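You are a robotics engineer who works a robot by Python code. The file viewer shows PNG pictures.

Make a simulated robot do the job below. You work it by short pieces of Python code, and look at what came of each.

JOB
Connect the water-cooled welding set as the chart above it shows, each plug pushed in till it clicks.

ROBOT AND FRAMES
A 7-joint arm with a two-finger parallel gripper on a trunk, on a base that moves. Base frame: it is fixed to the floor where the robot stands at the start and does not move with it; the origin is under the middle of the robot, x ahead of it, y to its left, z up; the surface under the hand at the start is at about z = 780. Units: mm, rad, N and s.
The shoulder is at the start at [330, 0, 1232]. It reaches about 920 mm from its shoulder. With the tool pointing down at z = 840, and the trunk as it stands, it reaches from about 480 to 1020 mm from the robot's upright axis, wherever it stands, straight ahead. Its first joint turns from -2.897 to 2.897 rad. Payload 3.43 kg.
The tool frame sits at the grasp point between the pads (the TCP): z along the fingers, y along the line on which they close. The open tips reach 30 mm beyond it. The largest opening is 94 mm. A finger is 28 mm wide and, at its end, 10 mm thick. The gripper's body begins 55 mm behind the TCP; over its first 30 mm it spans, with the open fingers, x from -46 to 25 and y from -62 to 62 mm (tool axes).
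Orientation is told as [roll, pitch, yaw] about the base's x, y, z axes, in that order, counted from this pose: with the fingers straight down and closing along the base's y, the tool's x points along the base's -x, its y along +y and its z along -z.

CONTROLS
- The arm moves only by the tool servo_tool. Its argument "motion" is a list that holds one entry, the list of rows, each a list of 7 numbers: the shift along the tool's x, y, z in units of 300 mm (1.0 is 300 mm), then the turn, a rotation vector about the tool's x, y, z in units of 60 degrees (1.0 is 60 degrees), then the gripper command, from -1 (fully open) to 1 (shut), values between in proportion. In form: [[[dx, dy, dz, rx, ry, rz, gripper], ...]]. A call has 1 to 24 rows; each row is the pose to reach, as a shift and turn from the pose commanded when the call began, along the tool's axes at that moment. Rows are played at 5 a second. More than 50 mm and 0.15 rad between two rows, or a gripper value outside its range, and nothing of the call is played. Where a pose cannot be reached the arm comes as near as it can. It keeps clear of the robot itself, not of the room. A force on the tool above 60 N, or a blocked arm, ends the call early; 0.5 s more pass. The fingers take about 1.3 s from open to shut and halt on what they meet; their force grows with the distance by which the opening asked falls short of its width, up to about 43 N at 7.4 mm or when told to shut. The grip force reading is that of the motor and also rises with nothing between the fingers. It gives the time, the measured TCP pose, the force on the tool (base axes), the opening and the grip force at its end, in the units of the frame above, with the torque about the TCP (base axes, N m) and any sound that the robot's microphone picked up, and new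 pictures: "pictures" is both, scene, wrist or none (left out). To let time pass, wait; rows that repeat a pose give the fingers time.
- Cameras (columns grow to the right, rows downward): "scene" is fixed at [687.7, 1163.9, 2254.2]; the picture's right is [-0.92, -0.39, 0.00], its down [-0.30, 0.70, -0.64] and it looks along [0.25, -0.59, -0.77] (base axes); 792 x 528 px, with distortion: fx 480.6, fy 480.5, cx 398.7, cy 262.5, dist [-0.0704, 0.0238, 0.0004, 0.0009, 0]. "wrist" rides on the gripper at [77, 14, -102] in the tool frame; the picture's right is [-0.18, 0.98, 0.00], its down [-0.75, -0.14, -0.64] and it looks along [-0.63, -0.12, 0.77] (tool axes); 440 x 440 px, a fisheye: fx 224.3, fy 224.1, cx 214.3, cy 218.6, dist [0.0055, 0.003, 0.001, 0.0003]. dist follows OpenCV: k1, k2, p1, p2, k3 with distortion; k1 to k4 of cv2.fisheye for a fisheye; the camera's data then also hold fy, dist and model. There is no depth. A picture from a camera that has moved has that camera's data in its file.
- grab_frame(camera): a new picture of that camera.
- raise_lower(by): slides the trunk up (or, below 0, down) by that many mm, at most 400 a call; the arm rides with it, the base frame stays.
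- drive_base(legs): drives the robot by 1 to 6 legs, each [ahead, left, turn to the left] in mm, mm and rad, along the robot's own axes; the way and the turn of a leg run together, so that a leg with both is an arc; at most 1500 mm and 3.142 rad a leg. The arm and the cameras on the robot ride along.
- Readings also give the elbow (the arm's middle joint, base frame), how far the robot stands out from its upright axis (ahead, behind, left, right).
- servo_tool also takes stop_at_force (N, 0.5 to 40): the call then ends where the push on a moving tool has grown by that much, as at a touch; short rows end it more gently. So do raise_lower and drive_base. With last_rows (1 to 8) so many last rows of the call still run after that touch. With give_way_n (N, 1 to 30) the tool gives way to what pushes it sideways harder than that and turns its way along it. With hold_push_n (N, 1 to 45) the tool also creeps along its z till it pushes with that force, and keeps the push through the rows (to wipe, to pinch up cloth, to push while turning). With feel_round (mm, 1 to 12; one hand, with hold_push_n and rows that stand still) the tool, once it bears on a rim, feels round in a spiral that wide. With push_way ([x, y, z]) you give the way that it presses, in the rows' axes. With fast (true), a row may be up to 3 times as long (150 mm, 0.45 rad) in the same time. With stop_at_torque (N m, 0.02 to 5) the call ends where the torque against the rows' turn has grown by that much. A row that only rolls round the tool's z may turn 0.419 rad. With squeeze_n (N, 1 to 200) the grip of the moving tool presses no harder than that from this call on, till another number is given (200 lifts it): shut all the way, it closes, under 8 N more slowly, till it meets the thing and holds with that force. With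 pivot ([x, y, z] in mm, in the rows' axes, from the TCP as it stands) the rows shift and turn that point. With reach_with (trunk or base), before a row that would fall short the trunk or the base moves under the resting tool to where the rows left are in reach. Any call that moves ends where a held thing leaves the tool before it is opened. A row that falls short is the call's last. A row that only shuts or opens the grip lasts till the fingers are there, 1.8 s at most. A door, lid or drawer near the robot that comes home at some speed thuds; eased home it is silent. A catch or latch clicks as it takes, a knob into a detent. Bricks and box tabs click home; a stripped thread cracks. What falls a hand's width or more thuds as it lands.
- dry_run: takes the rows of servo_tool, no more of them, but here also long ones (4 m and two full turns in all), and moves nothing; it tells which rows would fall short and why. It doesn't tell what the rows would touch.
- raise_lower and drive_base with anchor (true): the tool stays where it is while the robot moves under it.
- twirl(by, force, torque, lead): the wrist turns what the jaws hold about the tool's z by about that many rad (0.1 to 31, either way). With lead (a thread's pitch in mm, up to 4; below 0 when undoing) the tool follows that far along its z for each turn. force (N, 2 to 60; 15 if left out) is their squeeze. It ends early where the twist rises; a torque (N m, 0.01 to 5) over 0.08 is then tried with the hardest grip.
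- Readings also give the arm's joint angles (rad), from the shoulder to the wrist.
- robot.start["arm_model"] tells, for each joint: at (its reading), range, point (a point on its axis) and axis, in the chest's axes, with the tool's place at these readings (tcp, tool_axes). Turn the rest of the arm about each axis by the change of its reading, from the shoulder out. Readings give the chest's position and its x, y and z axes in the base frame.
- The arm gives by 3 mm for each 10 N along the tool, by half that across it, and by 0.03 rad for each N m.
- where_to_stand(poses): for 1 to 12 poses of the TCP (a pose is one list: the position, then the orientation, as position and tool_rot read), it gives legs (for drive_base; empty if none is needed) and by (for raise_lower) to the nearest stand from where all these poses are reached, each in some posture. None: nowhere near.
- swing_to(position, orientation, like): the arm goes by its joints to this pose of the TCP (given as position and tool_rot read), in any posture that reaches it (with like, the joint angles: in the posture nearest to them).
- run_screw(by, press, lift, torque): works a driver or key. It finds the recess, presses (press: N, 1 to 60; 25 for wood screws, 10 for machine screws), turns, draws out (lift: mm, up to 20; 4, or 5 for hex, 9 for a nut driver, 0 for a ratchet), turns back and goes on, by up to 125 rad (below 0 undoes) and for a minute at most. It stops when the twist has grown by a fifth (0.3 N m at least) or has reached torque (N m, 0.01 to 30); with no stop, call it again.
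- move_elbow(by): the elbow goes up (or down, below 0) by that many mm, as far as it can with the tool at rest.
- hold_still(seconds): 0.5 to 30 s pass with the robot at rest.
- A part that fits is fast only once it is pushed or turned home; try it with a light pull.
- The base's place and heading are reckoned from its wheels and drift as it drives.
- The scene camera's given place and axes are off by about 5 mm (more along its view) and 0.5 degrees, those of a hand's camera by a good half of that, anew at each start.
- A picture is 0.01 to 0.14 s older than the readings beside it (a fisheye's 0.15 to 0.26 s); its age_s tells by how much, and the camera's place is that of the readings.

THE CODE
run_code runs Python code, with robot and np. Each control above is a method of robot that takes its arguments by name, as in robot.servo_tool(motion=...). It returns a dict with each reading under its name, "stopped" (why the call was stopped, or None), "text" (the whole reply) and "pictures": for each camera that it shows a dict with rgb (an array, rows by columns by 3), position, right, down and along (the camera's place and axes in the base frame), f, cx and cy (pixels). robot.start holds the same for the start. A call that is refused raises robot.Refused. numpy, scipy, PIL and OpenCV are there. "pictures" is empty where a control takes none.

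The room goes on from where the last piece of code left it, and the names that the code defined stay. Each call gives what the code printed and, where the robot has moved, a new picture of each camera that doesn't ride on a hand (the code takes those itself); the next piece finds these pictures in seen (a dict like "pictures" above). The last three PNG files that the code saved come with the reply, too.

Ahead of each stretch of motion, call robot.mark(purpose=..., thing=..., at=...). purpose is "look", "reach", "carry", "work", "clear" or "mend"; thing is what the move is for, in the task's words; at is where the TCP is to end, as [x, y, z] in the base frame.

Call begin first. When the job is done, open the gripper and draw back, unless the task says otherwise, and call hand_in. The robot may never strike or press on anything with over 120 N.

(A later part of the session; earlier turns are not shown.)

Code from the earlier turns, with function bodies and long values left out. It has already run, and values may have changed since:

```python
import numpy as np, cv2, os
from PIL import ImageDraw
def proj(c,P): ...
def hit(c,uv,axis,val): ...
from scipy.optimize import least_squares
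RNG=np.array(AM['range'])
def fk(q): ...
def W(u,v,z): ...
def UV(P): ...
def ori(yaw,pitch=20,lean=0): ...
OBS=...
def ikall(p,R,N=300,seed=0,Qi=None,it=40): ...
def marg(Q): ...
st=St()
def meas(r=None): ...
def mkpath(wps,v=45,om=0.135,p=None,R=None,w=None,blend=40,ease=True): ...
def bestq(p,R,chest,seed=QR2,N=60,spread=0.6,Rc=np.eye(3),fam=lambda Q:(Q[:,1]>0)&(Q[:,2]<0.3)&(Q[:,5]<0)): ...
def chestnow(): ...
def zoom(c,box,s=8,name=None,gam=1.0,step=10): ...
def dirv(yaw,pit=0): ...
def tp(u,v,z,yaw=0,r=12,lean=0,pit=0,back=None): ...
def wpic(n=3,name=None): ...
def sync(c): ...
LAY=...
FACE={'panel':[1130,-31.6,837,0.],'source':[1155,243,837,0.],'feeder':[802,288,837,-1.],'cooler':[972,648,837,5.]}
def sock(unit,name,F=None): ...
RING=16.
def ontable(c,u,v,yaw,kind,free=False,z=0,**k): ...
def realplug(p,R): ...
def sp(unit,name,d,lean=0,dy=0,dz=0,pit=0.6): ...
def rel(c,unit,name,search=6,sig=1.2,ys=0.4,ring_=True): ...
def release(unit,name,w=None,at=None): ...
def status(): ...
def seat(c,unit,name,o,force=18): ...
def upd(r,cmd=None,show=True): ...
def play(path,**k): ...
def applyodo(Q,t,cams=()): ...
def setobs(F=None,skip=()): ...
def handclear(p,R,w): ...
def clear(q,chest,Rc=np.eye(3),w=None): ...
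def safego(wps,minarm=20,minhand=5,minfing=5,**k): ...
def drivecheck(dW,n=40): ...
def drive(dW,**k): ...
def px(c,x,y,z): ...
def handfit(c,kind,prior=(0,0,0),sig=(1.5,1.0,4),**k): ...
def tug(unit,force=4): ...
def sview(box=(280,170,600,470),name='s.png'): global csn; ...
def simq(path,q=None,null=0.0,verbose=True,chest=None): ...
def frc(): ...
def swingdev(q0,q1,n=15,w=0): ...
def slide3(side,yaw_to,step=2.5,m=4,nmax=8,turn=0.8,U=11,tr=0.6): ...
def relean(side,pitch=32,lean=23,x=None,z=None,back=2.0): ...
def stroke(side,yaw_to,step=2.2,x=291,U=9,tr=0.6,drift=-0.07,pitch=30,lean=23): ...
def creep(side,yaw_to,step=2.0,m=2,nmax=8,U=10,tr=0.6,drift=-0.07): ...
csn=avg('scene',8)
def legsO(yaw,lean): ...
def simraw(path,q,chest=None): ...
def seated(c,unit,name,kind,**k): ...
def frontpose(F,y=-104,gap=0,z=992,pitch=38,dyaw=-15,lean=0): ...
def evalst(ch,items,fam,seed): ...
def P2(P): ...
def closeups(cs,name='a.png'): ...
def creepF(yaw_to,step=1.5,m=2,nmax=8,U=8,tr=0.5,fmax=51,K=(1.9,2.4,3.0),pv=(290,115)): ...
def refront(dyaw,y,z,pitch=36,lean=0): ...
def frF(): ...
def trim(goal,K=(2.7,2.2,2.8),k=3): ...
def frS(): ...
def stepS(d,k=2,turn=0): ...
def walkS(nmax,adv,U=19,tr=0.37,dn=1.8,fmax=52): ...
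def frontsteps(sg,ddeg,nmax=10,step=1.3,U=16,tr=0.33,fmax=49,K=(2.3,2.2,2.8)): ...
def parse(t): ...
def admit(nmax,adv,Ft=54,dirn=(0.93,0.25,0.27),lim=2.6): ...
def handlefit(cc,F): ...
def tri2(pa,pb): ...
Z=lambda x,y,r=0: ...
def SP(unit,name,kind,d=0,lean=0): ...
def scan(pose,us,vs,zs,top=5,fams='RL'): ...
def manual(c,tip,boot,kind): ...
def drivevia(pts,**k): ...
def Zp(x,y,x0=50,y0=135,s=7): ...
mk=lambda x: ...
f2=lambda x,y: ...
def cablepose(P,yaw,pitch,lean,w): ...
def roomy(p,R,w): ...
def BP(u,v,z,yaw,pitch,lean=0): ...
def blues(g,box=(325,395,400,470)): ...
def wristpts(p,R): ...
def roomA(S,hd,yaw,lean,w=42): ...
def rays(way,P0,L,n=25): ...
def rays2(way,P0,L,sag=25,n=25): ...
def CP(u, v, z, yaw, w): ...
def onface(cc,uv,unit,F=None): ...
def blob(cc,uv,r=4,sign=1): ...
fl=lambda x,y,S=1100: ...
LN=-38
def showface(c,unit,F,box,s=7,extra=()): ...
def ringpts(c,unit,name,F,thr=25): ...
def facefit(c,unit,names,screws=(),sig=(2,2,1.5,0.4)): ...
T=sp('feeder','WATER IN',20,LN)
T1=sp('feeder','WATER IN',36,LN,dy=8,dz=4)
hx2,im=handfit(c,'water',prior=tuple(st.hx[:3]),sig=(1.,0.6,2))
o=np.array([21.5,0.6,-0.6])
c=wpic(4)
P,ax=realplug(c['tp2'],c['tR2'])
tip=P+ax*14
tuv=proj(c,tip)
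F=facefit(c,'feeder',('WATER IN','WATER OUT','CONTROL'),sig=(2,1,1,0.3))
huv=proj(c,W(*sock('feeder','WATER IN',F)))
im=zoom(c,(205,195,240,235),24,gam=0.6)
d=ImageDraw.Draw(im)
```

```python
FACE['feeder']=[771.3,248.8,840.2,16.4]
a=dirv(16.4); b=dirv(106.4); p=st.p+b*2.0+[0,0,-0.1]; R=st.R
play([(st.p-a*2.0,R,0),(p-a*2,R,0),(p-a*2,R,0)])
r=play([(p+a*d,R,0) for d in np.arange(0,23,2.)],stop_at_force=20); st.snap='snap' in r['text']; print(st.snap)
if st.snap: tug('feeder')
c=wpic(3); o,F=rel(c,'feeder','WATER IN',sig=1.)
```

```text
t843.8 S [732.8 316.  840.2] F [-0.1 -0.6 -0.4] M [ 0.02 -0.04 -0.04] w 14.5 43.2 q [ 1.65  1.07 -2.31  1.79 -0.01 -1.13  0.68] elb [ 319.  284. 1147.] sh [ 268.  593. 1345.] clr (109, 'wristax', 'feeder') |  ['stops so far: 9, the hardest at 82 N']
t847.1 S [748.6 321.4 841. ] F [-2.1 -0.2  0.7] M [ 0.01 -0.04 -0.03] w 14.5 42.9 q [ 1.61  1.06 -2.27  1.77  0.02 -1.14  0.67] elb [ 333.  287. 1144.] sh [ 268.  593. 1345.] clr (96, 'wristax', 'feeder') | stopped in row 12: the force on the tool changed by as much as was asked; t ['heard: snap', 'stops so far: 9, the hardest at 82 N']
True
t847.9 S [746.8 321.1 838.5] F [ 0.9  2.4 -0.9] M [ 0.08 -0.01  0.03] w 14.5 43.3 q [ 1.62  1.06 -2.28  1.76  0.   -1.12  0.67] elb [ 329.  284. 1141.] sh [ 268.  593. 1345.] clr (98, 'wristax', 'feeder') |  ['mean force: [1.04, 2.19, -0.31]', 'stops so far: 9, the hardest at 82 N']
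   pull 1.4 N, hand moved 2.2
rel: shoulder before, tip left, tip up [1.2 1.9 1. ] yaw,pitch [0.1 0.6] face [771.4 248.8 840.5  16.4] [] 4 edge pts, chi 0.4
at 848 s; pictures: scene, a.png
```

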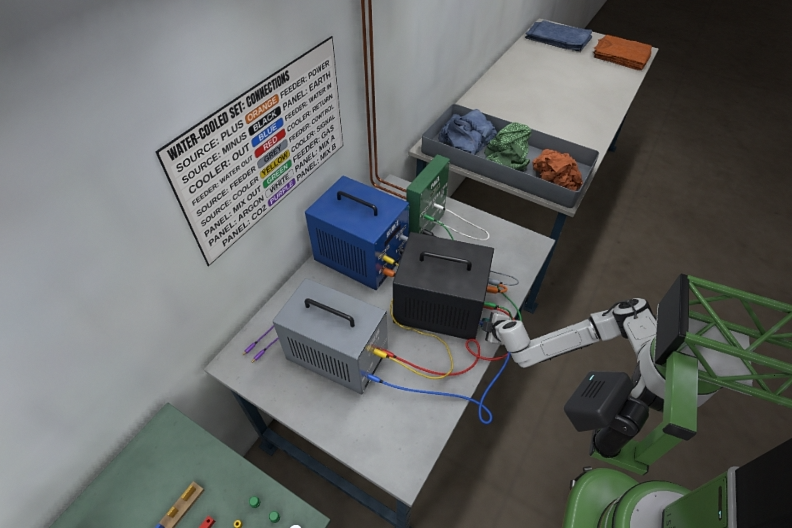

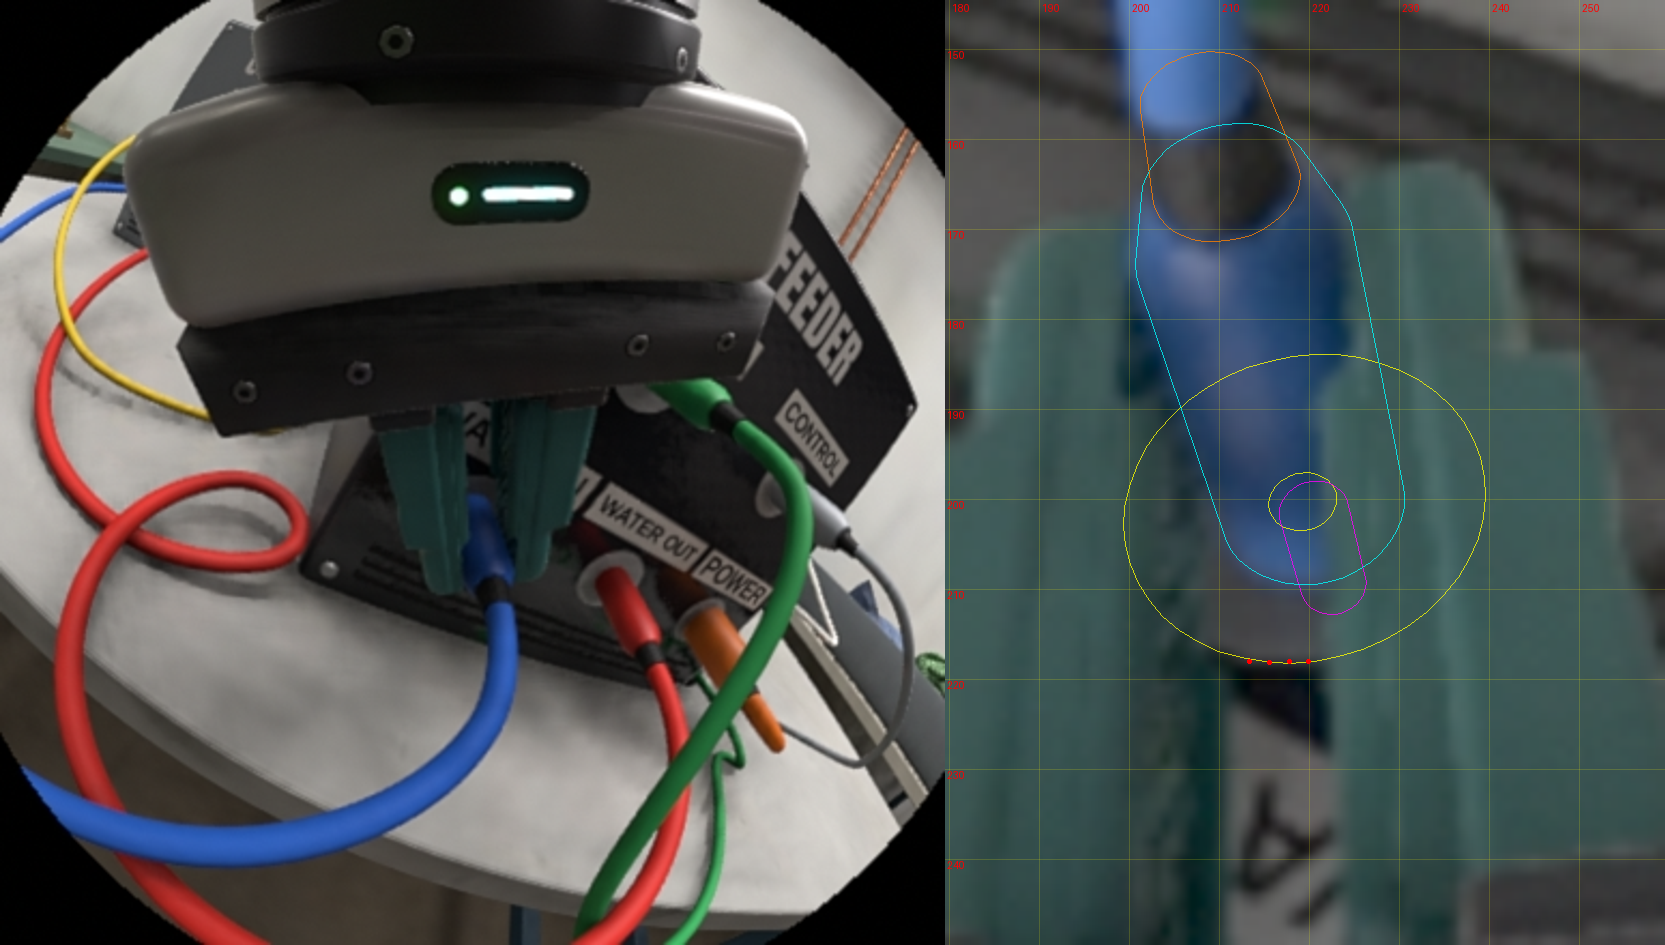

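```python
c0=c; p0=meas()[0]
r=play([(st.p-a*1.6,st.R,0)]*4); print(np.dot(r['mean force'],a), (p0-meas()[0])@a)
c=wpic(3); o,F=rel(c,'feeder','WATER IN',sig=1.)
```

```text
t848.8 S [746.8 321.1 838.5] F [ 4.   2.4 -0.4] M [ 0.08 -0.12  0.07] w 14.5 43.0 q [ 1.62  1.06 -2.28  1.76 -0.   -1.12  0.67] elb [ 330.  286. 1142.] sh [ 268.  593. 1345.] clr (98, 'wristax', 'feeder') |  ['mean force: [4.33, 1.63, 0.02]', 'stops so far: 9, the hardest at 82 N']
4.542659785426339 0.09857176626347305
rel: shoulder before, tip left, tip up [0.1 0.8 0.8] yaw,pitch [0.2 0.8] face [771.3 248.6 840.2  16.4] [] 4 edge pts, chi 0.3
at 849 s; pictures: scene, a.png
```

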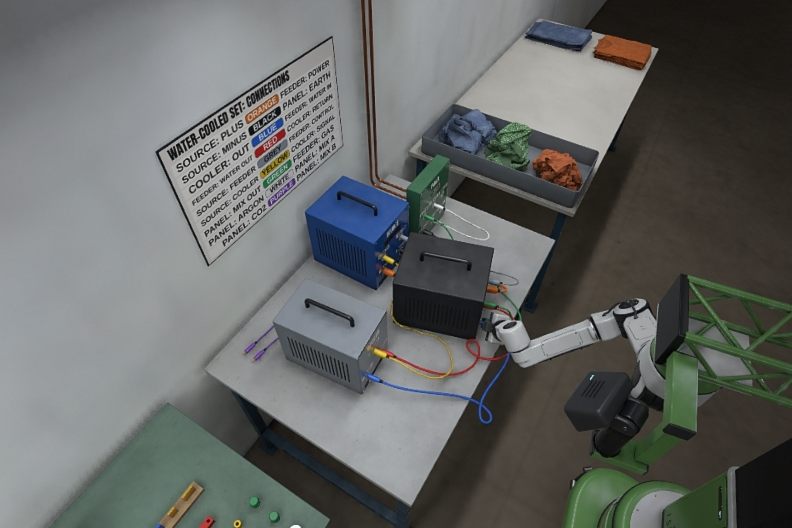

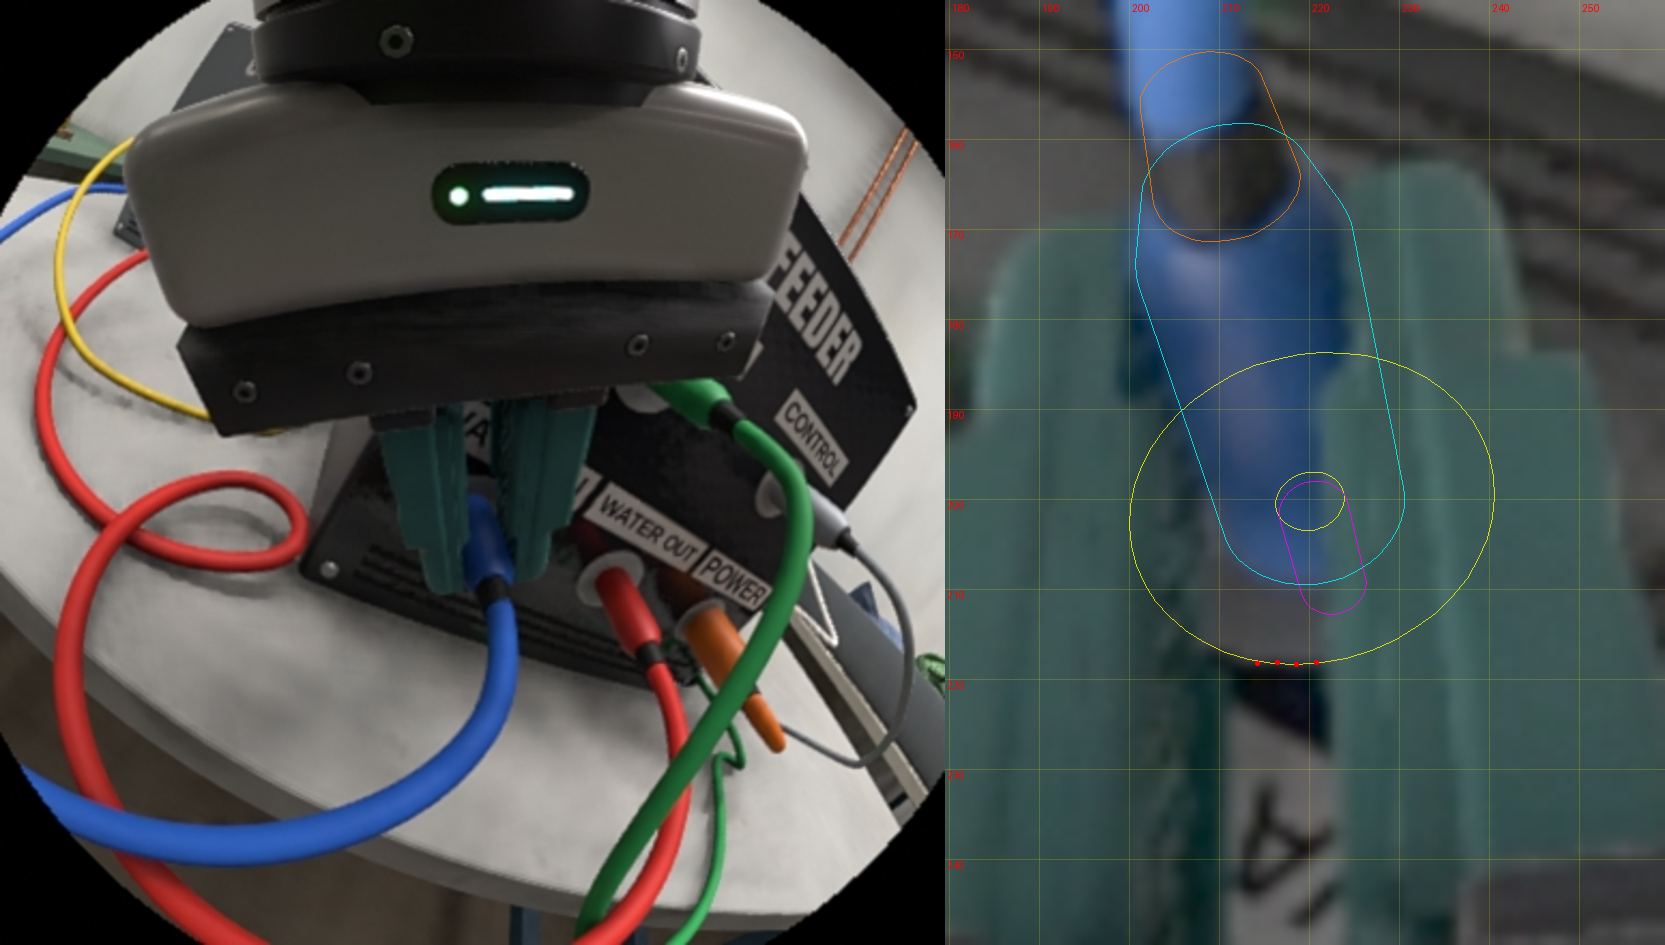

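```python
release('feeder','WATER IN',w=26); st.hx=np.zeros(5); st.held=0; st.rad=7; setobs(); OBS['cooler']['b']=[1,305,-95,97,1011]
ch,Rc=chestnow(); print(UV(Rc[:,0]),UV(ch), st.r['text'])
Pp=tp(1390,829,787,90,7)
print(handclear(*Pp,26))
for u in (720,780,840):
    for v in (480,540,600):
        out=[]
        for z in (1250,1340,1410):
            q,sc,cl,m=bestq(*Pp,W(u,v,z),seed=np.array([0.26,1.26,-2.1,0.93,2.0,-0.7,-0.96]),fam=lambda Q:Q[:,1]>0,Rc=Rc,N=80,spread=0.7); out.append((z,int(cl),round(float(m),2),None if q is None else q.round(1).tolist()))
        print(u,v,out)
```

```text
t850.1 S [747.1 321.  838.8] F [-0.5  1.  -0.4] M [-0.03 -0.    0.  ] w 26.4 0.0 q [ 1.62  1.06 -2.28  1.76 -0.01 -1.12  0.67] elb [ 330.  286. 1142.] sh [ 268.  593. 1345.] clr (99, 'wristax', 'feeder') |  ['mean force: [0.1, 0.41, 0.61]', 'stops so far: 9, the hardest at 82 N']
[ 0.98756768  0.15747993 -0.0001    ] [ 267.7049594   592.71049651 1344.7       ] time_s: 850.1
position: [755.6, 226.4, 859.9]
tool_rot: [-0.705, -0.291, 0.402]
contact_force: [-0.4, 1.1, -0.4]
mean force: [0.1, 0.41, 0.61]
ft_torque: [-0.03, 0.0, 0.0]
grip_width: 26.4
finger_force: 0.0
joint angles: [1.621, 1.059, -2.281, 1.765, -0.007, -1.119, 0.672]
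elbow: [369.1, 228.7, 1141.7]
joints allow a turn about the tool's z of: [3.491, -4.014]
trunk travel left (down, up): [-540.0, 70.0]
robot x, y, heading: [15.2, 528.5, 0.04]
stands out: [756.0, 450.0, 334.0, 394.0]
chest position: [343.3, 540.6, 1344.7]
chest axes: [[0.9992, 0.0411, -0.0001], [-0.0411, 0.9992, 0.0001], [0.0001, -0.0001, 1.0]]
stops so far: 9, the hardest at 82 N
{'body': (28, 'wall'), 'cam': (83, 'cooler'), 'fing': (58, 'wall')}
720 480 [(1250, 0, 0.0, None), (1340, 0, 0.0, None), (1410, 0, 0.0, None)]
720 540 [(1250, 0, 0.0, None), (1340, 0, 0.0, None), (1410, 0, 0.0, None)]
720 600 [(1250, 0, 0.0, None), (1340, 0, 0.0, None), (1410, 0, 0.0, None)]
780 480 [(1250, 24, 0.17, [-0.1, 1.5, -2.4, 0.7, 2.6, -0.8, -1.1]), (1340, 0, 0.0, None), (1410, 0, 0.0, None)]
780 540 [(1250, 31, 0.19, [0.1, 1.5, -2.4, 0.9, 2.5, -0.7, -1.0]), (1340, 0, 0.0, None), (1410, 0, 0.0, None)]
780 600 [(1250, 33, 0.22, [0.2, 1.5, -2.3, 1.0, 2.4, -0.7, -1.0]), (1340, 39, 0.25, [0.1, 1.3, -2.3, 0.6, 2.5, -0.8, -1.3]), (1410, 0, 0.0, None)]
840 480 [(1250, 26, 0.15, [0.0, 1.6, -2.4, 1.2, 2.3, -0.5, -0.7]), (1340, 32, 0.21, [-0.0, 1.4, -2.4, 0.9, 2.3, -0.5, -0.9]), (1410, 0, 0.0, None)]
840 540 [(1250, 27, 0.16, [0.2, 1.6, -2.4, 1.4, 2.2, -0.5, -0.7]), (1340, 32, 0.2, [0.1, 1.4, -2.4, 1.1, 2.2, -0.5, -0.8]), (1410, 43, 0.24, [-0.0, 1.2, -2.3, 0.6, 2.5, -0.6, -1.2])]
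840 600 [(1250, 28, 0.17, [0.3, 1.6, -2.4, 1.4, 2.2, -0.4, -0.7]), (1340, 33, 0.2, [0.3, 1.4, -2.4, 1.2, 2.1, -0.5, -0.8]), (1410, 43, 0.26, [0.2, 1.2, -2.3, 0.8, 2.3, -0.5, -1.1])]
at 850 s; pictures: scene
```

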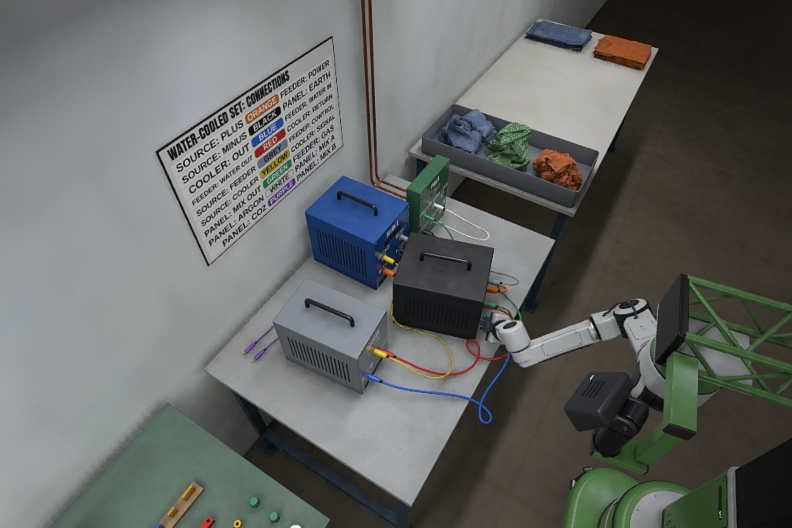

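```python
print(RNG.round(2).T)
CH=W(835,588,1410)
for yaw,ln in ((90,0),(93,0),(90,5),(94,5),(86,5)):
    Pq=tp(1390,829,787,yaw,7,ln)
    q,sc,cl,m=bestq(*Pq,CH,seed=np.array([0.2,1.2,-2.3,0.8,2.3,-0.5,-1.1]),fam=lambda Q:Q[:,1]>0,Rc=Rc,N=150,spread=0.5)
    print(yaw,ln,None if q is None else (q.round(2),int(cl),round(m,2),clear(q,CH,Rc),handclear(*Pq,26)['body']))
# self-motion curve at the grip
Pq=tp(1390,829,787,90,7,3); rg=np.random.default_rng(0); Qi=np.array([0.2,1.2,-2.0,0.8,2.0,-0.5,-1.1])+rg.normal(0,0.6,(200,7))
Q=ikall(Rc.T@(Pq[0]-CH),Rc.T@Pq[1],Qi=Qi,it=25); Q=Q[(Q[:,1]>0)&(Q[:,2]<0)]; Q=Q[np.argsort(Q[:,2])]
for q in Q[::max(1,len(Q)//12)]: print(q.round(2),UV(Rc@fk(q)[2][3]+CH).round(),min((v,k) for k,v in clear(q,CH,Rc).items()),round(float(marg(q)),2))
```

```text
[[-2.86 -1.15 -2.57  0.03 -2.86 -2.01 -3.  ]
 [ 2.86  2.16  2.57  2.57  2.86  2.01  3.  ]]
90 0 (array([ 0.12,  1.19, -2.31,  0.73,  2.37, -0.58, -1.17]), 44, np.float64(0.26), {'upper': (131, 'ch'), 'elb': (71, 'ch'), 'fore': (44, 'cooler'), 'wristax': (44, 'wall'), 'hand': (47, 'wall')}, (28, 'wall'))
93 0 (array([ 0.18,  1.12, -2.1 ,  0.72,  2.09, -0.67, -1.14]), 39, np.float64(0.47), {'upper': (116, 'ch'), 'elb': (54, 'ch'), 'fore': (40, 'cooler'), 'wristax': (39, 'wall'), 'hand': (42, 'wall')}, (23, 'wall'))
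90 5 (array([ 0.03,  1.04, -1.86,  0.38,  2.09, -0.89, -1.27]), 26, np.float64(0.35), {'upper': (94, 'ch'), 'elb': (41, 'ch'), 'fore': (43, 'wall'), 'wristax': (26, 'wall'), 'hand': (29, 'wall')}, (17, 'wall'))
94 5 None
86 5 (array([ 0.2 ,  1.02, -1.81,  0.68,  1.81, -0.82, -1.  ]), 33, np.float64(0.64), {'upper': (96, 'ch'), 'elb': (33, 'ch'), 'fore': (34, 'ch'), 'wristax': (33, 'wall'), 'hand': (36, 'wall')}, (18, 'wall'))
[-0.08  1.09 -2.44  0.27  2.82 -0.83 -1.43] [1137.  685. 1215.] ((33, 'wall'), 'wristax') 0.05
[-0.07  1.09 -2.42  0.28  2.79 -0.83 -1.43] [1138.  684. 1215.] ((33, 'wall'), 'wristax') 0.07
[ 0.01  1.13 -2.33  0.45  2.61 -0.75 -1.34] [1152.  664. 1229.] ((33, 'wall'), 'wristax') 0.24
[ 0.06  1.13 -2.22  0.53  2.42 -0.73 -1.26] [1156.  649. 1231.] ((33, 'wall'), 'wristax') 0.35
[ 0.11  1.11 -2.12  0.59  2.25 -0.73 -1.19] [1157.  636. 1229.] ((33, 'wall'), 'wristax') 0.45
[ 0.14  1.1  -2.05  0.62  2.13 -0.74 -1.15] [1156.  628. 1226.] ((33, 'wall'), 'wristax') 0.51
[ 0.16  1.07 -1.97  0.65  2.01 -0.76 -1.11] [1154.  621. 1221.] ((33, 'wall'), 'wristax') 0.59
[ 0.17  1.06 -1.93  0.66  1.96 -0.78 -1.1 ] [1153.  618. 1218.] ((33, 'wall'), 'wristax') 0.63
[ 0.19  1.04 -1.87  0.67  1.87 -0.8  -1.07] [1150.  614. 1213.] ((33, 'wall'), 'wristax') 0.64
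[ 0.2   1.01 -1.79  0.68  1.77 -0.83 -1.06] [1147.  610. 1207.] ((31, 'ch'), 'elb') 0.65
[ 0.22  0.96 -1.63  0.69  1.6  -0.89 -1.04] [1139.  607. 1195.] ((19, 'ch'), 'elb') 0.66
[ 0.21  0.9  -1.44  0.69  1.42 -0.96 -1.05] [1129.  609. 1182.] ((6, 'ch'), 'elb') 0.65
[ 0.11  0.78 -0.94  0.63  1.04 -1.1  -1.14] [1111.  631. 1163.] ((-15, 'ch'), 'elb') 0.6
at 850 s; pictures: none, as the robot has not moved
```

```python
CH=W(835,586,1395); dW=CH-chestnow()[0]
TR=tp(1365,850,1180,88,7)
TRh=(TR[0]-dW,TR[1],26); print(UV(TRh[0]))
bk=(st.p-st.R@[0,0,45],st.R,26)
way=[bk,(W(690,450,960),ori(25,22,-25),26),(W(760,680,1090),ori(60,22,-5),26),TRh]
q1=simq(mkpath(way,blend=25))
Pq=tp(1390,829,787,90,7,1)
dn=mkpath([(*tp(1385,835,1000,90,7,1),26),(*tp(1390,822,850,90,7,1),26),(Pq[0],Pq[1],26)],p=TR[0],R=TR[1],w=26,v=30)
q2=simq(dn,q=q1,chest=CH)
qg=np.array([0.15,1.17,-2.15,0.75,2.15,-0.62,-1.12]); q3=simq(dn[::-1],q=qg,chest=CH); print('elbow wanted',UV(Rc@fk(q3)[2][3]+CH).round(),'have',UV(Rc@fk(q1)[2][3]+CH).round())
```

```text
[ 796.6579745  826.7287717 1157.3      ]
15 rows; end q [ 0.63  1.49 -1.48  1.8   1.6  -1.3  -0.22] elb [ 614.  457. 1320.] arm (112, 'feeder', 'wristax', 0) hand (19, 'feeder', 'body', 0) fing (11, 'pWATER IN', 0) margin (0.25, 'j4', 6) err 0.0
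15 rows; end q [ 0.33  0.97 -1.7   0.9   1.48 -0.86 -0.89] elb [1140.  571. 1181.] arm (10, 'ch', 'fore', 14) hand (25, 'wall', 'body', 12) fing (57, 'wall', 11) margin (0.69, 'j2', 0) err 0.0
15 rows; end q [ 0.52  1.96 -1.98  1.76  2.08 -0.76 -0.4 ] elb [1173.  494. 1524.] arm (40, 'cooler', 'fore', 0) hand (25, 'wall', 'body', 0) fing (57, 'wall', 0) margin (0.1, 'j2', 13) err 0.0
elbow wanted [1173.  494. 1524.] have [1181.  451. 1370.]
at 850 s; pictures: none, as the robot has not moved
```

```python
robot.mark(purpose='reach',thing='outer plug of the purple lead',at=[float(x) for x in Pq[0]])
r=safego(way,blend=25,v=40,minfing=5)
r=upd(robot.raise_lower(by=52))
r=upd(robot.move_elbow(by=110),(st.p,st.R))
sview((380,300,720,528),'s.png')
for uv in ((487,423),(478,408),(490,404),(505,380),(519,357)):
    print(uv,[UV(hit(csn,np.array(uv,float),2,z)).round()[:2].tolist() for z in (800,750,700,650,600)])
c=wpic(3,'w.png')
```

```text
17 rows; end q [ 0.63  1.49 -1.48  1.8   1.6  -1.3  -0.22] elb [ 614.  458. 1320.] arm (110, 'feeder', 'wristax', 0) hand (18, 'feeder', 'body', 0) fing (9, 'pWATER IN', 0) margin (0.25, 'j4', 7) err 0.0
t853.9 S [ 798.9  853.2 1128.2] F [-0.5  0.  -0.1] M [0.02 0.02 0.  ] w 26.4 0.1 q [ 0.63  1.47 -1.46  1.79  1.59 -1.33 -0.23] elb [ 615.  460. 1314.] sh [ 268.  592. 1347.] clr (272, 'upper', 'feeder') |  ['stops so far: 9, the hardest at 82 N']
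t855.1 S [ 798.3  854.2 1178.6] F [ 0.1  0.5 -0.5] M [ 0.   -0.02  0.03] w 26.4 0.0 q [ 0.63  1.49 -1.47  1.8   1.6  -1.32 -0.22] elb [ 615.  456. 1366.] sh [ 267.  592. 1394.] clr (320, 'upper', 'feeder') |  ['stops so far: 9, the hardest at 82 N']
t856.3 S [ 798.3  854.1 1178.9] F [-1.  -0.4  0.1] M [-0.01 -0.03  0.  ] w 26.4 0.2 q [ 0.61  1.8  -1.76  1.79  1.87 -0.97 -0.28] elb [ 608.  468. 1472.] sh [ 267.  591. 1399.] clr (377, 'wristax', 'cooler') |  ['stops so far: 9, the hardest at 82 N']
(487, 423) [[576.0, 623.0], [578.0, 601.0], [580.0, 579.0], [582.0, 558.0], [584.0, 536.0]]
(478, 408) [[621.0, 592.0], [625.0, 570.0], [629.0, 547.0], [632.0, 525.0], [636.0, 502.0]]
(490, 404) [[594.0, 561.0], [597.0, 537.0], [600.0, 513.0], [602.0, 489.0], [605.0, 466.0]]
(505, 380) [[587.0, 459.0], [589.0, 432.0], [592.0, 404.0], [594.0, 377.0], [597.0, 350.0]]
(519, 357) [[580.0, 355.0], [582.0, 324.0], [584.0, 293.0], [587.0, 263.0], [589.0, 232.0]]
at 856 s; pictures: scene, s.png, w.png
```

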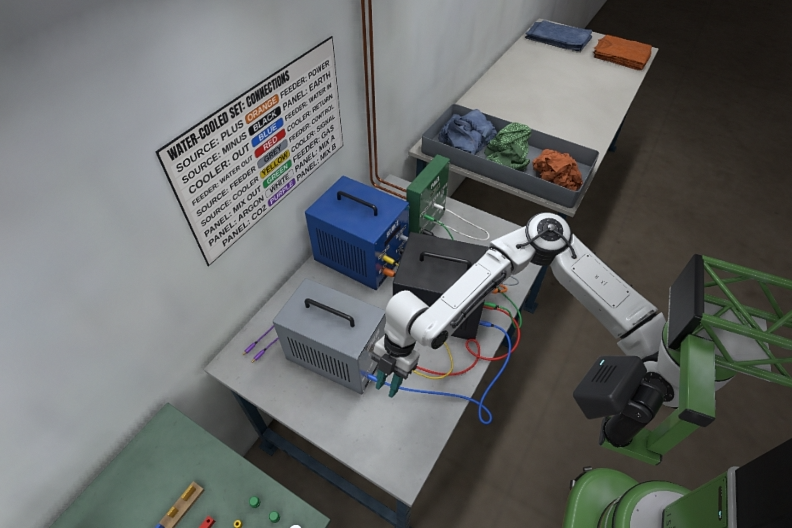

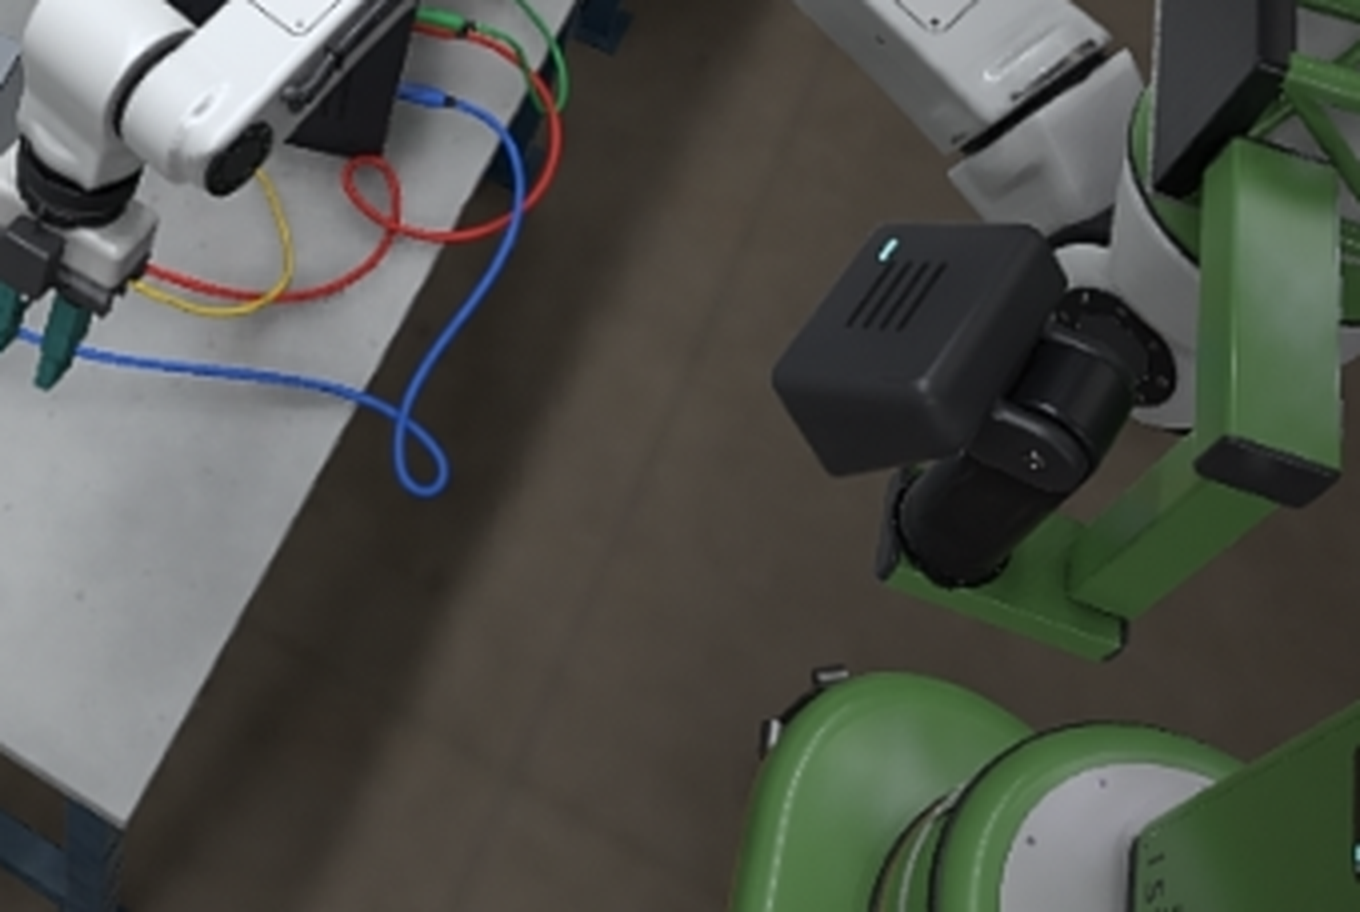

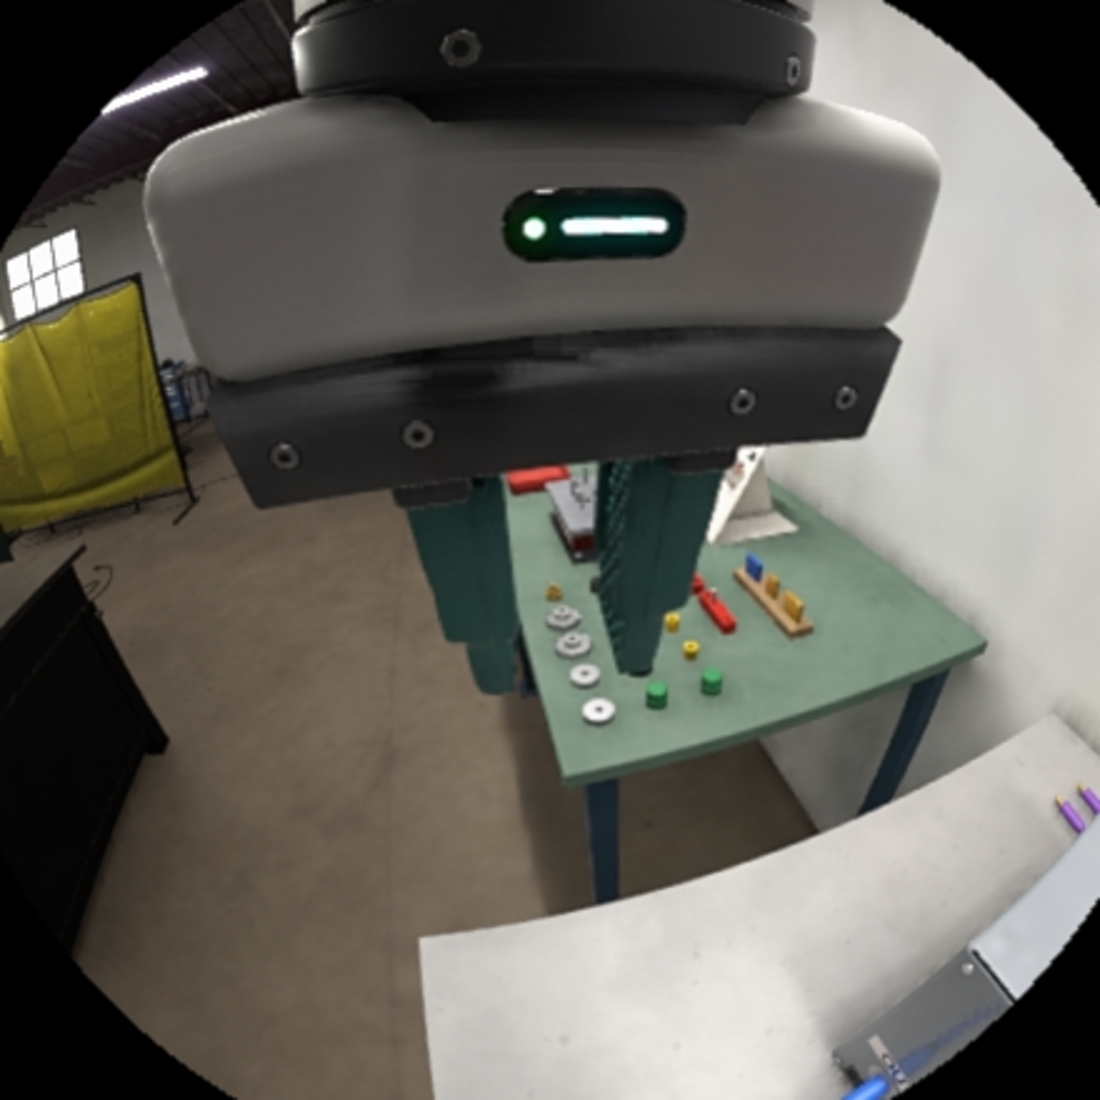

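```python
for uv in ((663.7,512.5),(634,520),(566,520)):
    print(uv,[UV(hit(csn,np.array(uv,float),2,z)).round()[:2].tolist() for z in (300,400,450,500,550,600)])
dW=W(835,583,0)-chestnow()[0]; dW[2]=0; drivecheck(dW)
Pq=tp(1390,829,787,90,7,1); p0=st.p+dW
dn=mkpath([(*tp(1385,835,1000,90,7,1),26),(*tp(1390,822,850,90,7,1),26),(Pq[0],Pq[1],26)],p=p0,R=st.R,w=26,v=30)
q2=simq(dn,chest=chestnow()[0]+dW)
```

```text
(663.7, 512.5) [[-130.0, 384.0], [-97.0, 428.0], [-80.0, 450.0], [-64.0, 472.0], [-47.0, 495.0], [-31.0, 517.0]]
(634, 520) [[-38.0, 467.0], [-10.0, 507.0], [4.0, 527.0], [19.0, 547.0], [33.0, 567.0], [47.0, 587.0]]
(566, 520) [[184.0, 596.0], [201.0, 630.0], [209.0, 646.0], [218.0, 663.0], [226.0, 680.0], [235.0, 697.0]]
drive clearance (51, 'wall', 'body', np.float64(1.0))
15 rows; end q [ 0.27  1.07 -1.93  0.86  1.76 -0.73 -0.92] elb [1156.  581. 1210.] arm (27, 'cooler', 'fore', 14) hand (25, 'wall', 'body', 12) fing (57, 'wall', 11) margin (0.39, 'j2', 0) err 0.0
at 856 s; pictures: none, as the robot has not moved
```

```python
r=drive(dW)
c=wpic(3,'w.png'); sview((190,200,640,528),'s.png')
```

```text
t862.1 S [1378.7  831.8 1180.1] F [-0.   0.1 -0.2] M [-0.01  0.02  0.  ] w 26.4 0.1 q [ 0.61  1.79 -1.76  1.79  1.87 -0.97 -0.28] elb [1187.  451. 1475.] sh [ 844.  578. 1398.] clr (60, 'wristax', 'wall') |  ['stops so far: 9, the hardest at 82 N']
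[584.7, 449.2, 0.027]
at 862 s; pictures: scene, w.png, s.png
```

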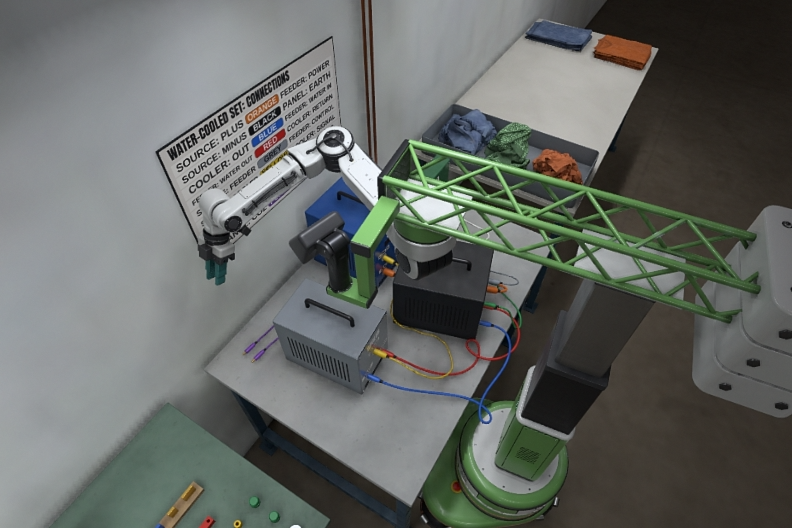

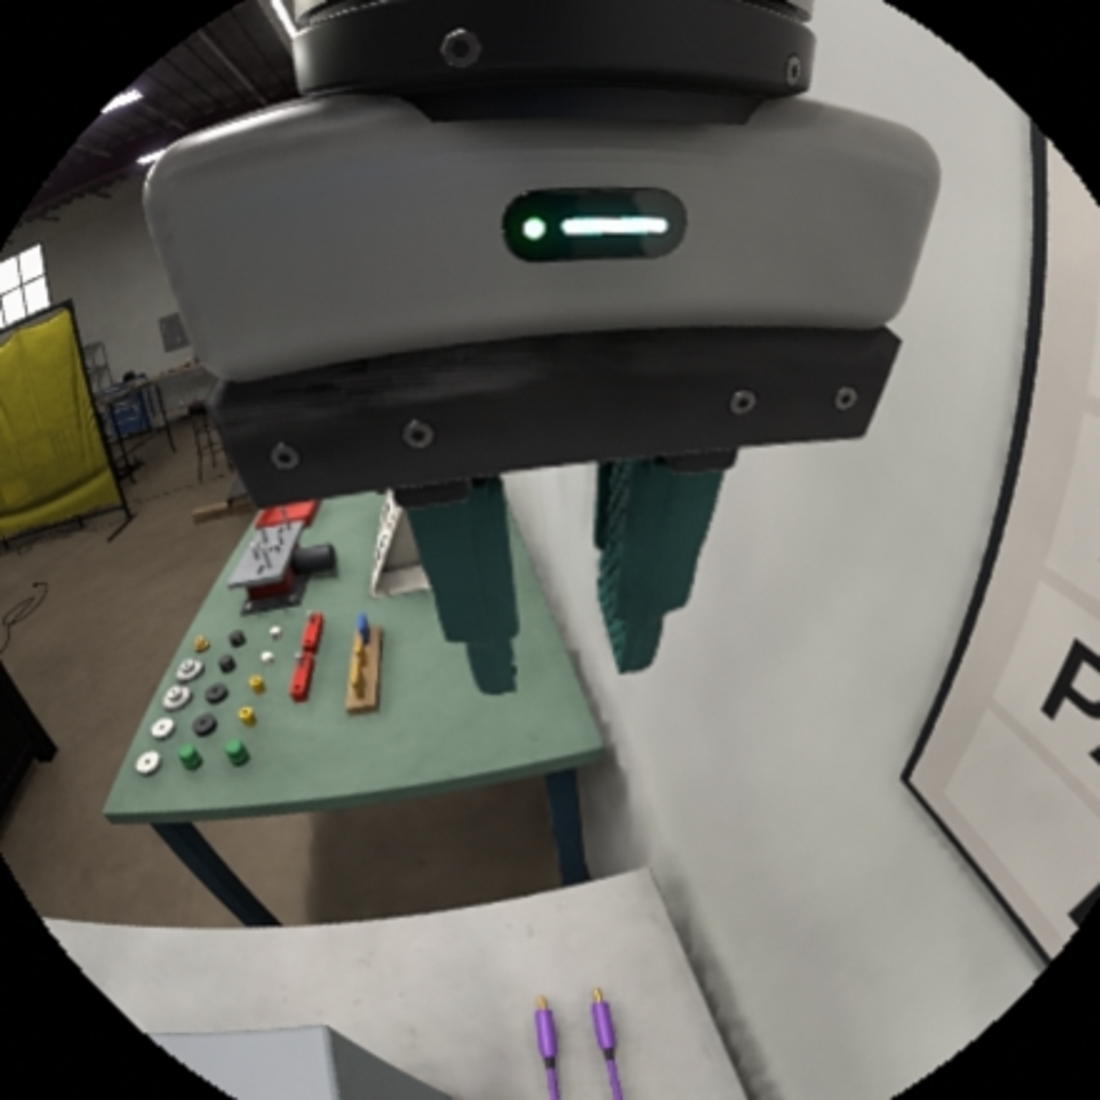

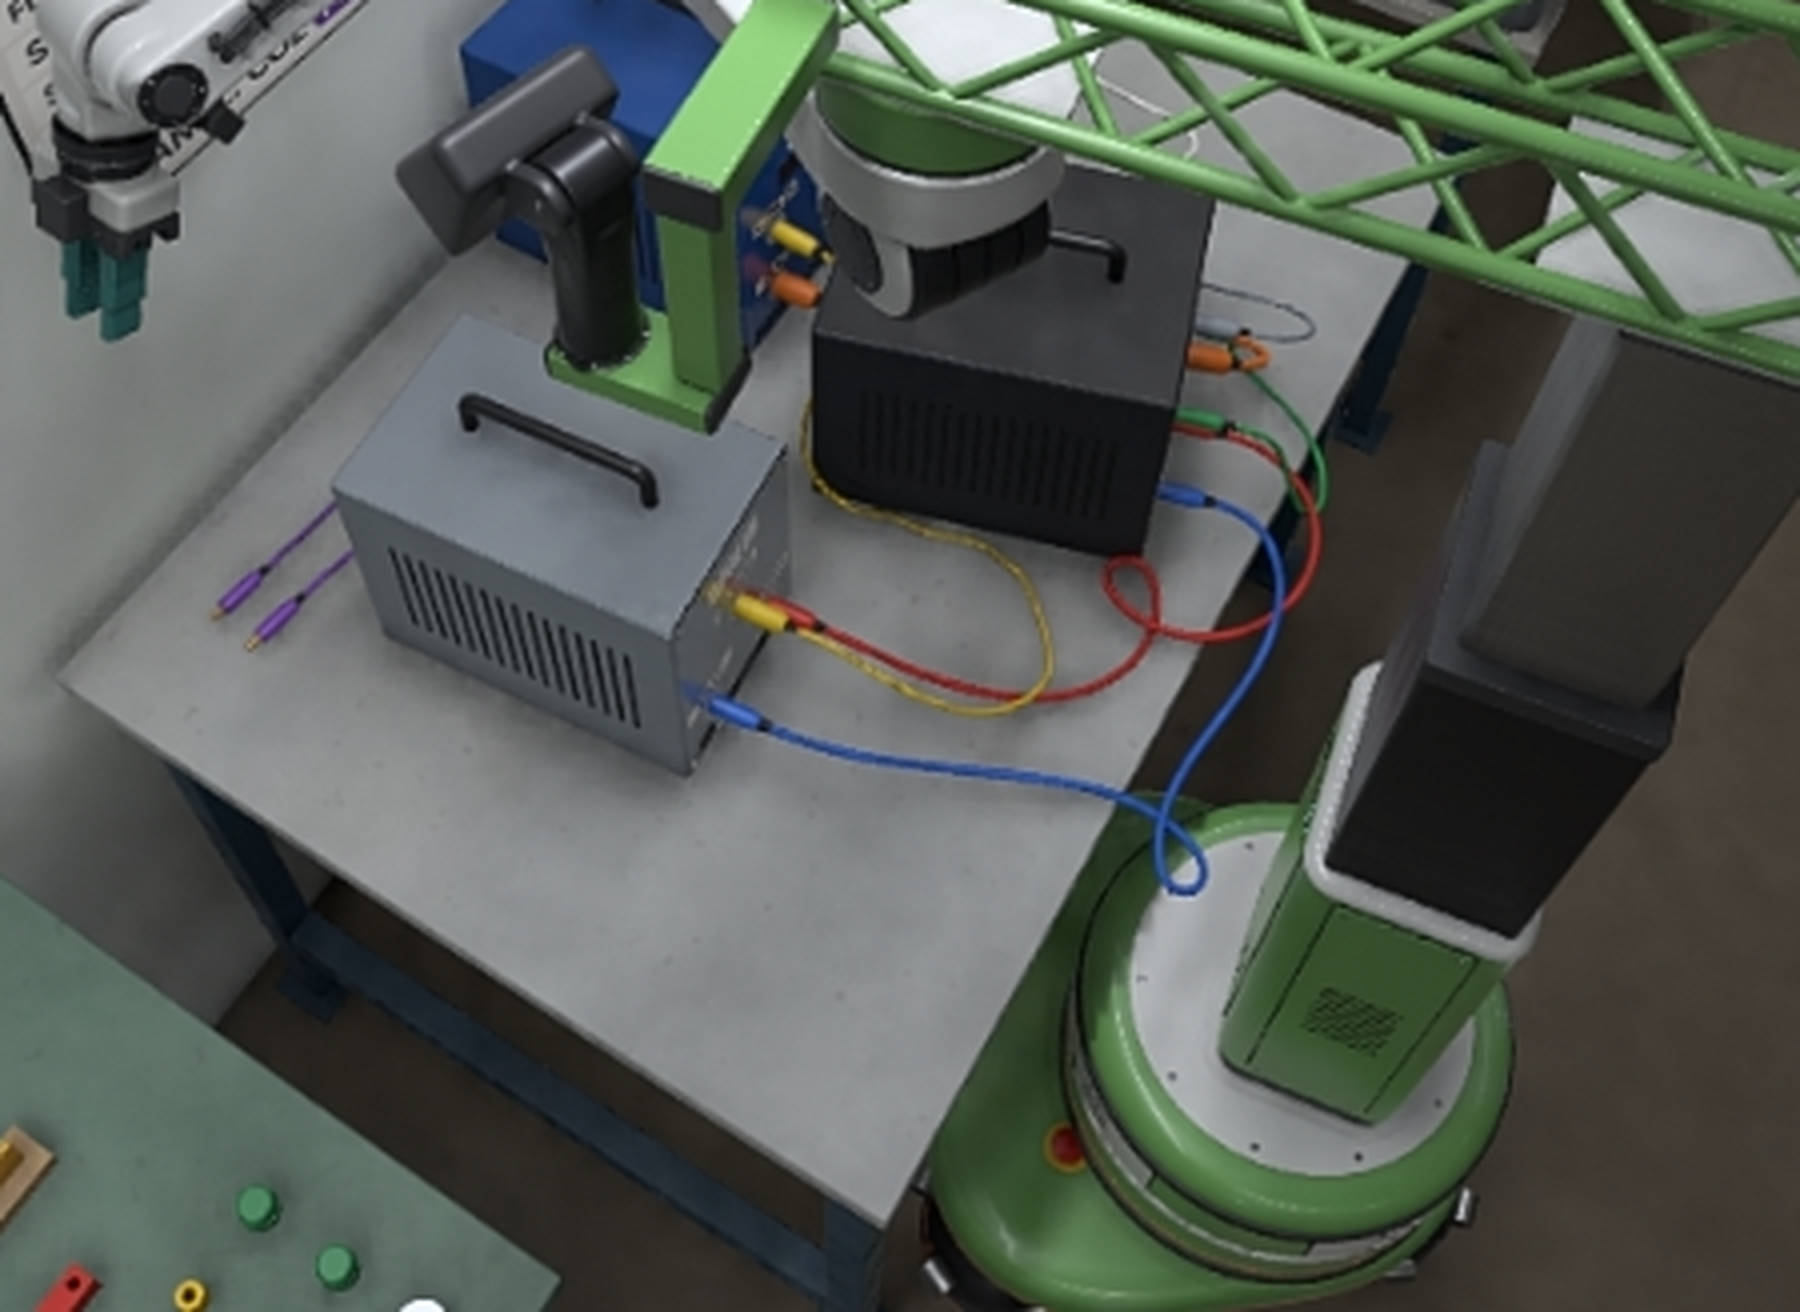

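```python
print('table corner',px(c,648,868,780).round(),'rear edge',px(c,745,1095,780).round(),'cooler top corner',px(c,329,1026,1011).round(),px(c,160,1032,1011).round())
xo,im=ontable(c,*px(c,600,1002,787)[:2],88,'gas'); im.save('a.png')
xi,im=ontable(c,*px(c,543,1010,787)[:2],88,'gas')
F=FACE['cooler']; print('model corner',np.array(F[:2])+305*UV(dirv(F[3]))[:2]+97*UV(dirv(F[3]+90))[:2])
for nm,uv in (('rear-left top',(190+333/4,200+490/4)),('rear-right top',(190+464/4,200+316/4)),('front-left top',(190+668/4,200+640/4))): print(nm,UV(hit(csn,np.array(uv)-0.4,2,1011)).round())
print('scene plugs',UV(hit(csn,np.array([190+221/4,200+608/4])-0.4,2,787)).round(),UV(hit(csn,np.array([190+256/4,200+639/4])-0.4,2,787)).round())
```

```text
table corner [1461.  946.  780.] rear edge [1464.  707.  780.] cooler top corner [1245.  768. 1011.] [1150.  760. 1011.]
on table [1380.   822.1   85.2   -2.1] rms 0.49
on table [1335.   827.    83.7    1.5] rms 0.41
model corner [1263.49230815  768.84088691]
rear-left top [1263.  766. 1011.]
rear-right top [1282.  579. 1011.]
front-left top [ 970.  737. 1011.]
scene plugs [1401.  824.  787.] [1354.  830.  787.]
at 862 s; pictures: a.png
```

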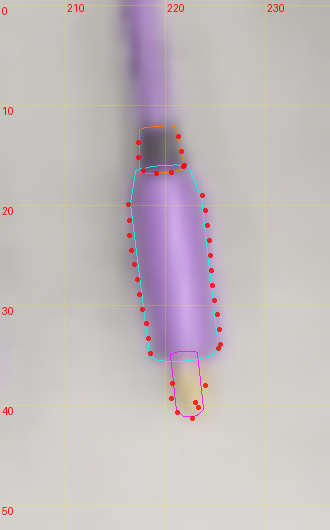

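```python
applyodo(np.eye(3),W(18,0,0),cams=[c]); status()
OBS['cooler']['b']=[1,300,-95,97,1011]
u,v,yaw=1398,822,85.5
def descent(z):
    return [(*tp(u-3,v-14,max(z,1000),yaw,7,1),26),(*tp(u-1,v-12,z,yaw,7,1),26)]
for z in (950,900,845): simq(mkpath(descent(z),v=30))
Pq=tp(u,v,787,yaw,7,1); q=simq(mkpath(descent(845)+[(Pq[0],Pq[1],26)],v=30)); print(clear(q,*chestnow()))
qb,sc,cl,m=bestq(*Pq,chestnow()[0],seed=q,fam=lambda Q:Q[:,1]>0,Rc=chestnow()[1],N=150,spread=0.5); print(qb.round(2),cl,m,UV(chestnow()[1]@fk(qb)[2][3]+chestnow()[0]).round())
```

```text
t862.1 S [1396.7  831.8 1180.1] F [-0.   0.1 -0.2] M [-0.01  0.02  0.  ] w 26.4 0.1 q [ 0.61  1.79 -1.76  1.79  1.87 -0.97 -0.28] elb [1205.  451. 1475.] sh [ 862.  578. 1398.] clr (42, 'wristax', 'wall') |  ['stops so far: 9, the hardest at 82 N']
9 rows; end q [ 0.55  1.45 -2.07  1.6   1.57 -0.71 -0.32] elb [1211.  464. 1337.] arm (42, 'wall', 'wristax', 0) hand (20, 'wall', 'body', 7) fing (52, 'wall', 0) margin (0.39, 'j2', 0) err 0.0
11 rows; end q [ 0.51  1.36 -2.11  1.49  1.55 -0.67 -0.37] elb [1208.  479. 1303.] arm (42, 'wall', 'wristax', 0) hand (20, 'wall', 'body', 8) fing (52, 'wall', 0) margin (0.39, 'j2', 0) err 0.0
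13 rows; end q [ 0.46  1.25 -2.12  1.34  1.56 -0.63 -0.47] elb [1201.  500. 1264.] arm (42, 'wall', 'wristax', 0) hand (20, 'wall', 'body', 10) fing (52, 'wall', 0) margin (0.39, 'j2', 0) err 0.0
15 rows; end q [ 0.35  1.12 -2.07  1.09  1.63 -0.62 -0.63] elb [1187.  542. 1219.] arm (26, 'cooler', 'fore', 14) hand (19, 'wall', 'body', 12) fing (51, 'wall', 12) margin (0.39, 'j2', 0) err 0.0
{'upper': (135, 'ch'), 'elb': (60, 'ch'), 'fore': (26, 'cooler'), 'wristax': (39, 'cooler'), 'hand': (43, 'wall')}
[ 0.24  1.24 -2.31  1.06  1.99 -0.46 -0.73] 38.22614980031264 0.259850898619848 [1206.  572. 1255.]
at 862 s; pictures: none, as the robot has not moved
```

```python
w=[(*tp(u-10,v-14,1000,yaw,7,0),26),(*tp(u-6,v-12,865,yaw,7,0),26)]
r=safego(w+w[-1:],v=30,minarm=30,minhand=15)
c=wpic(3,'w.png'); xo,im=ontable(c,u,v,yaw,'gas'); im.save('a.png'); print(clear(np.array(st.r['joint angles']),*chestnow()))
sview((190,200,400,400),'s.png')
```

```text
12 rows; end q [ 0.49  1.31 -2.15  1.44  1.5  -0.62 -0.36] elb [1204.  487. 1281.] arm (43, 'wall', 'wristax', 0) hand (21, 'wall', 'body', 0) fing (53, 'wall', 0) margin (0.39, 'j2', 0) err 0.0
t865.5 S [1389.3  810.5  865.1] F [ 0.4 -0.1  0.2] M [ 0.01 -0.02 -0.01] w 26.4 0.0 q [ 0.5   1.29 -2.13  1.44  1.5  -0.63 -0.38] elb [1201.  486. 1280.] sh [ 862.  578. 1398.] clr (51, 'wristax', 'wall') |  ['stops so far: 9, the hardest at 82 N']
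on table [1399.1  825.4   85.     0.2] rms 0.23
{'upper': (204, 'source'), 'elb': (134, 'ch'), 'fore': (56, 'cooler'), 'wristax': (51, 'wall'), 'hand': (52, 'wall')}
at 866 s; pictures: scene, w.png, a.png, s.png
```

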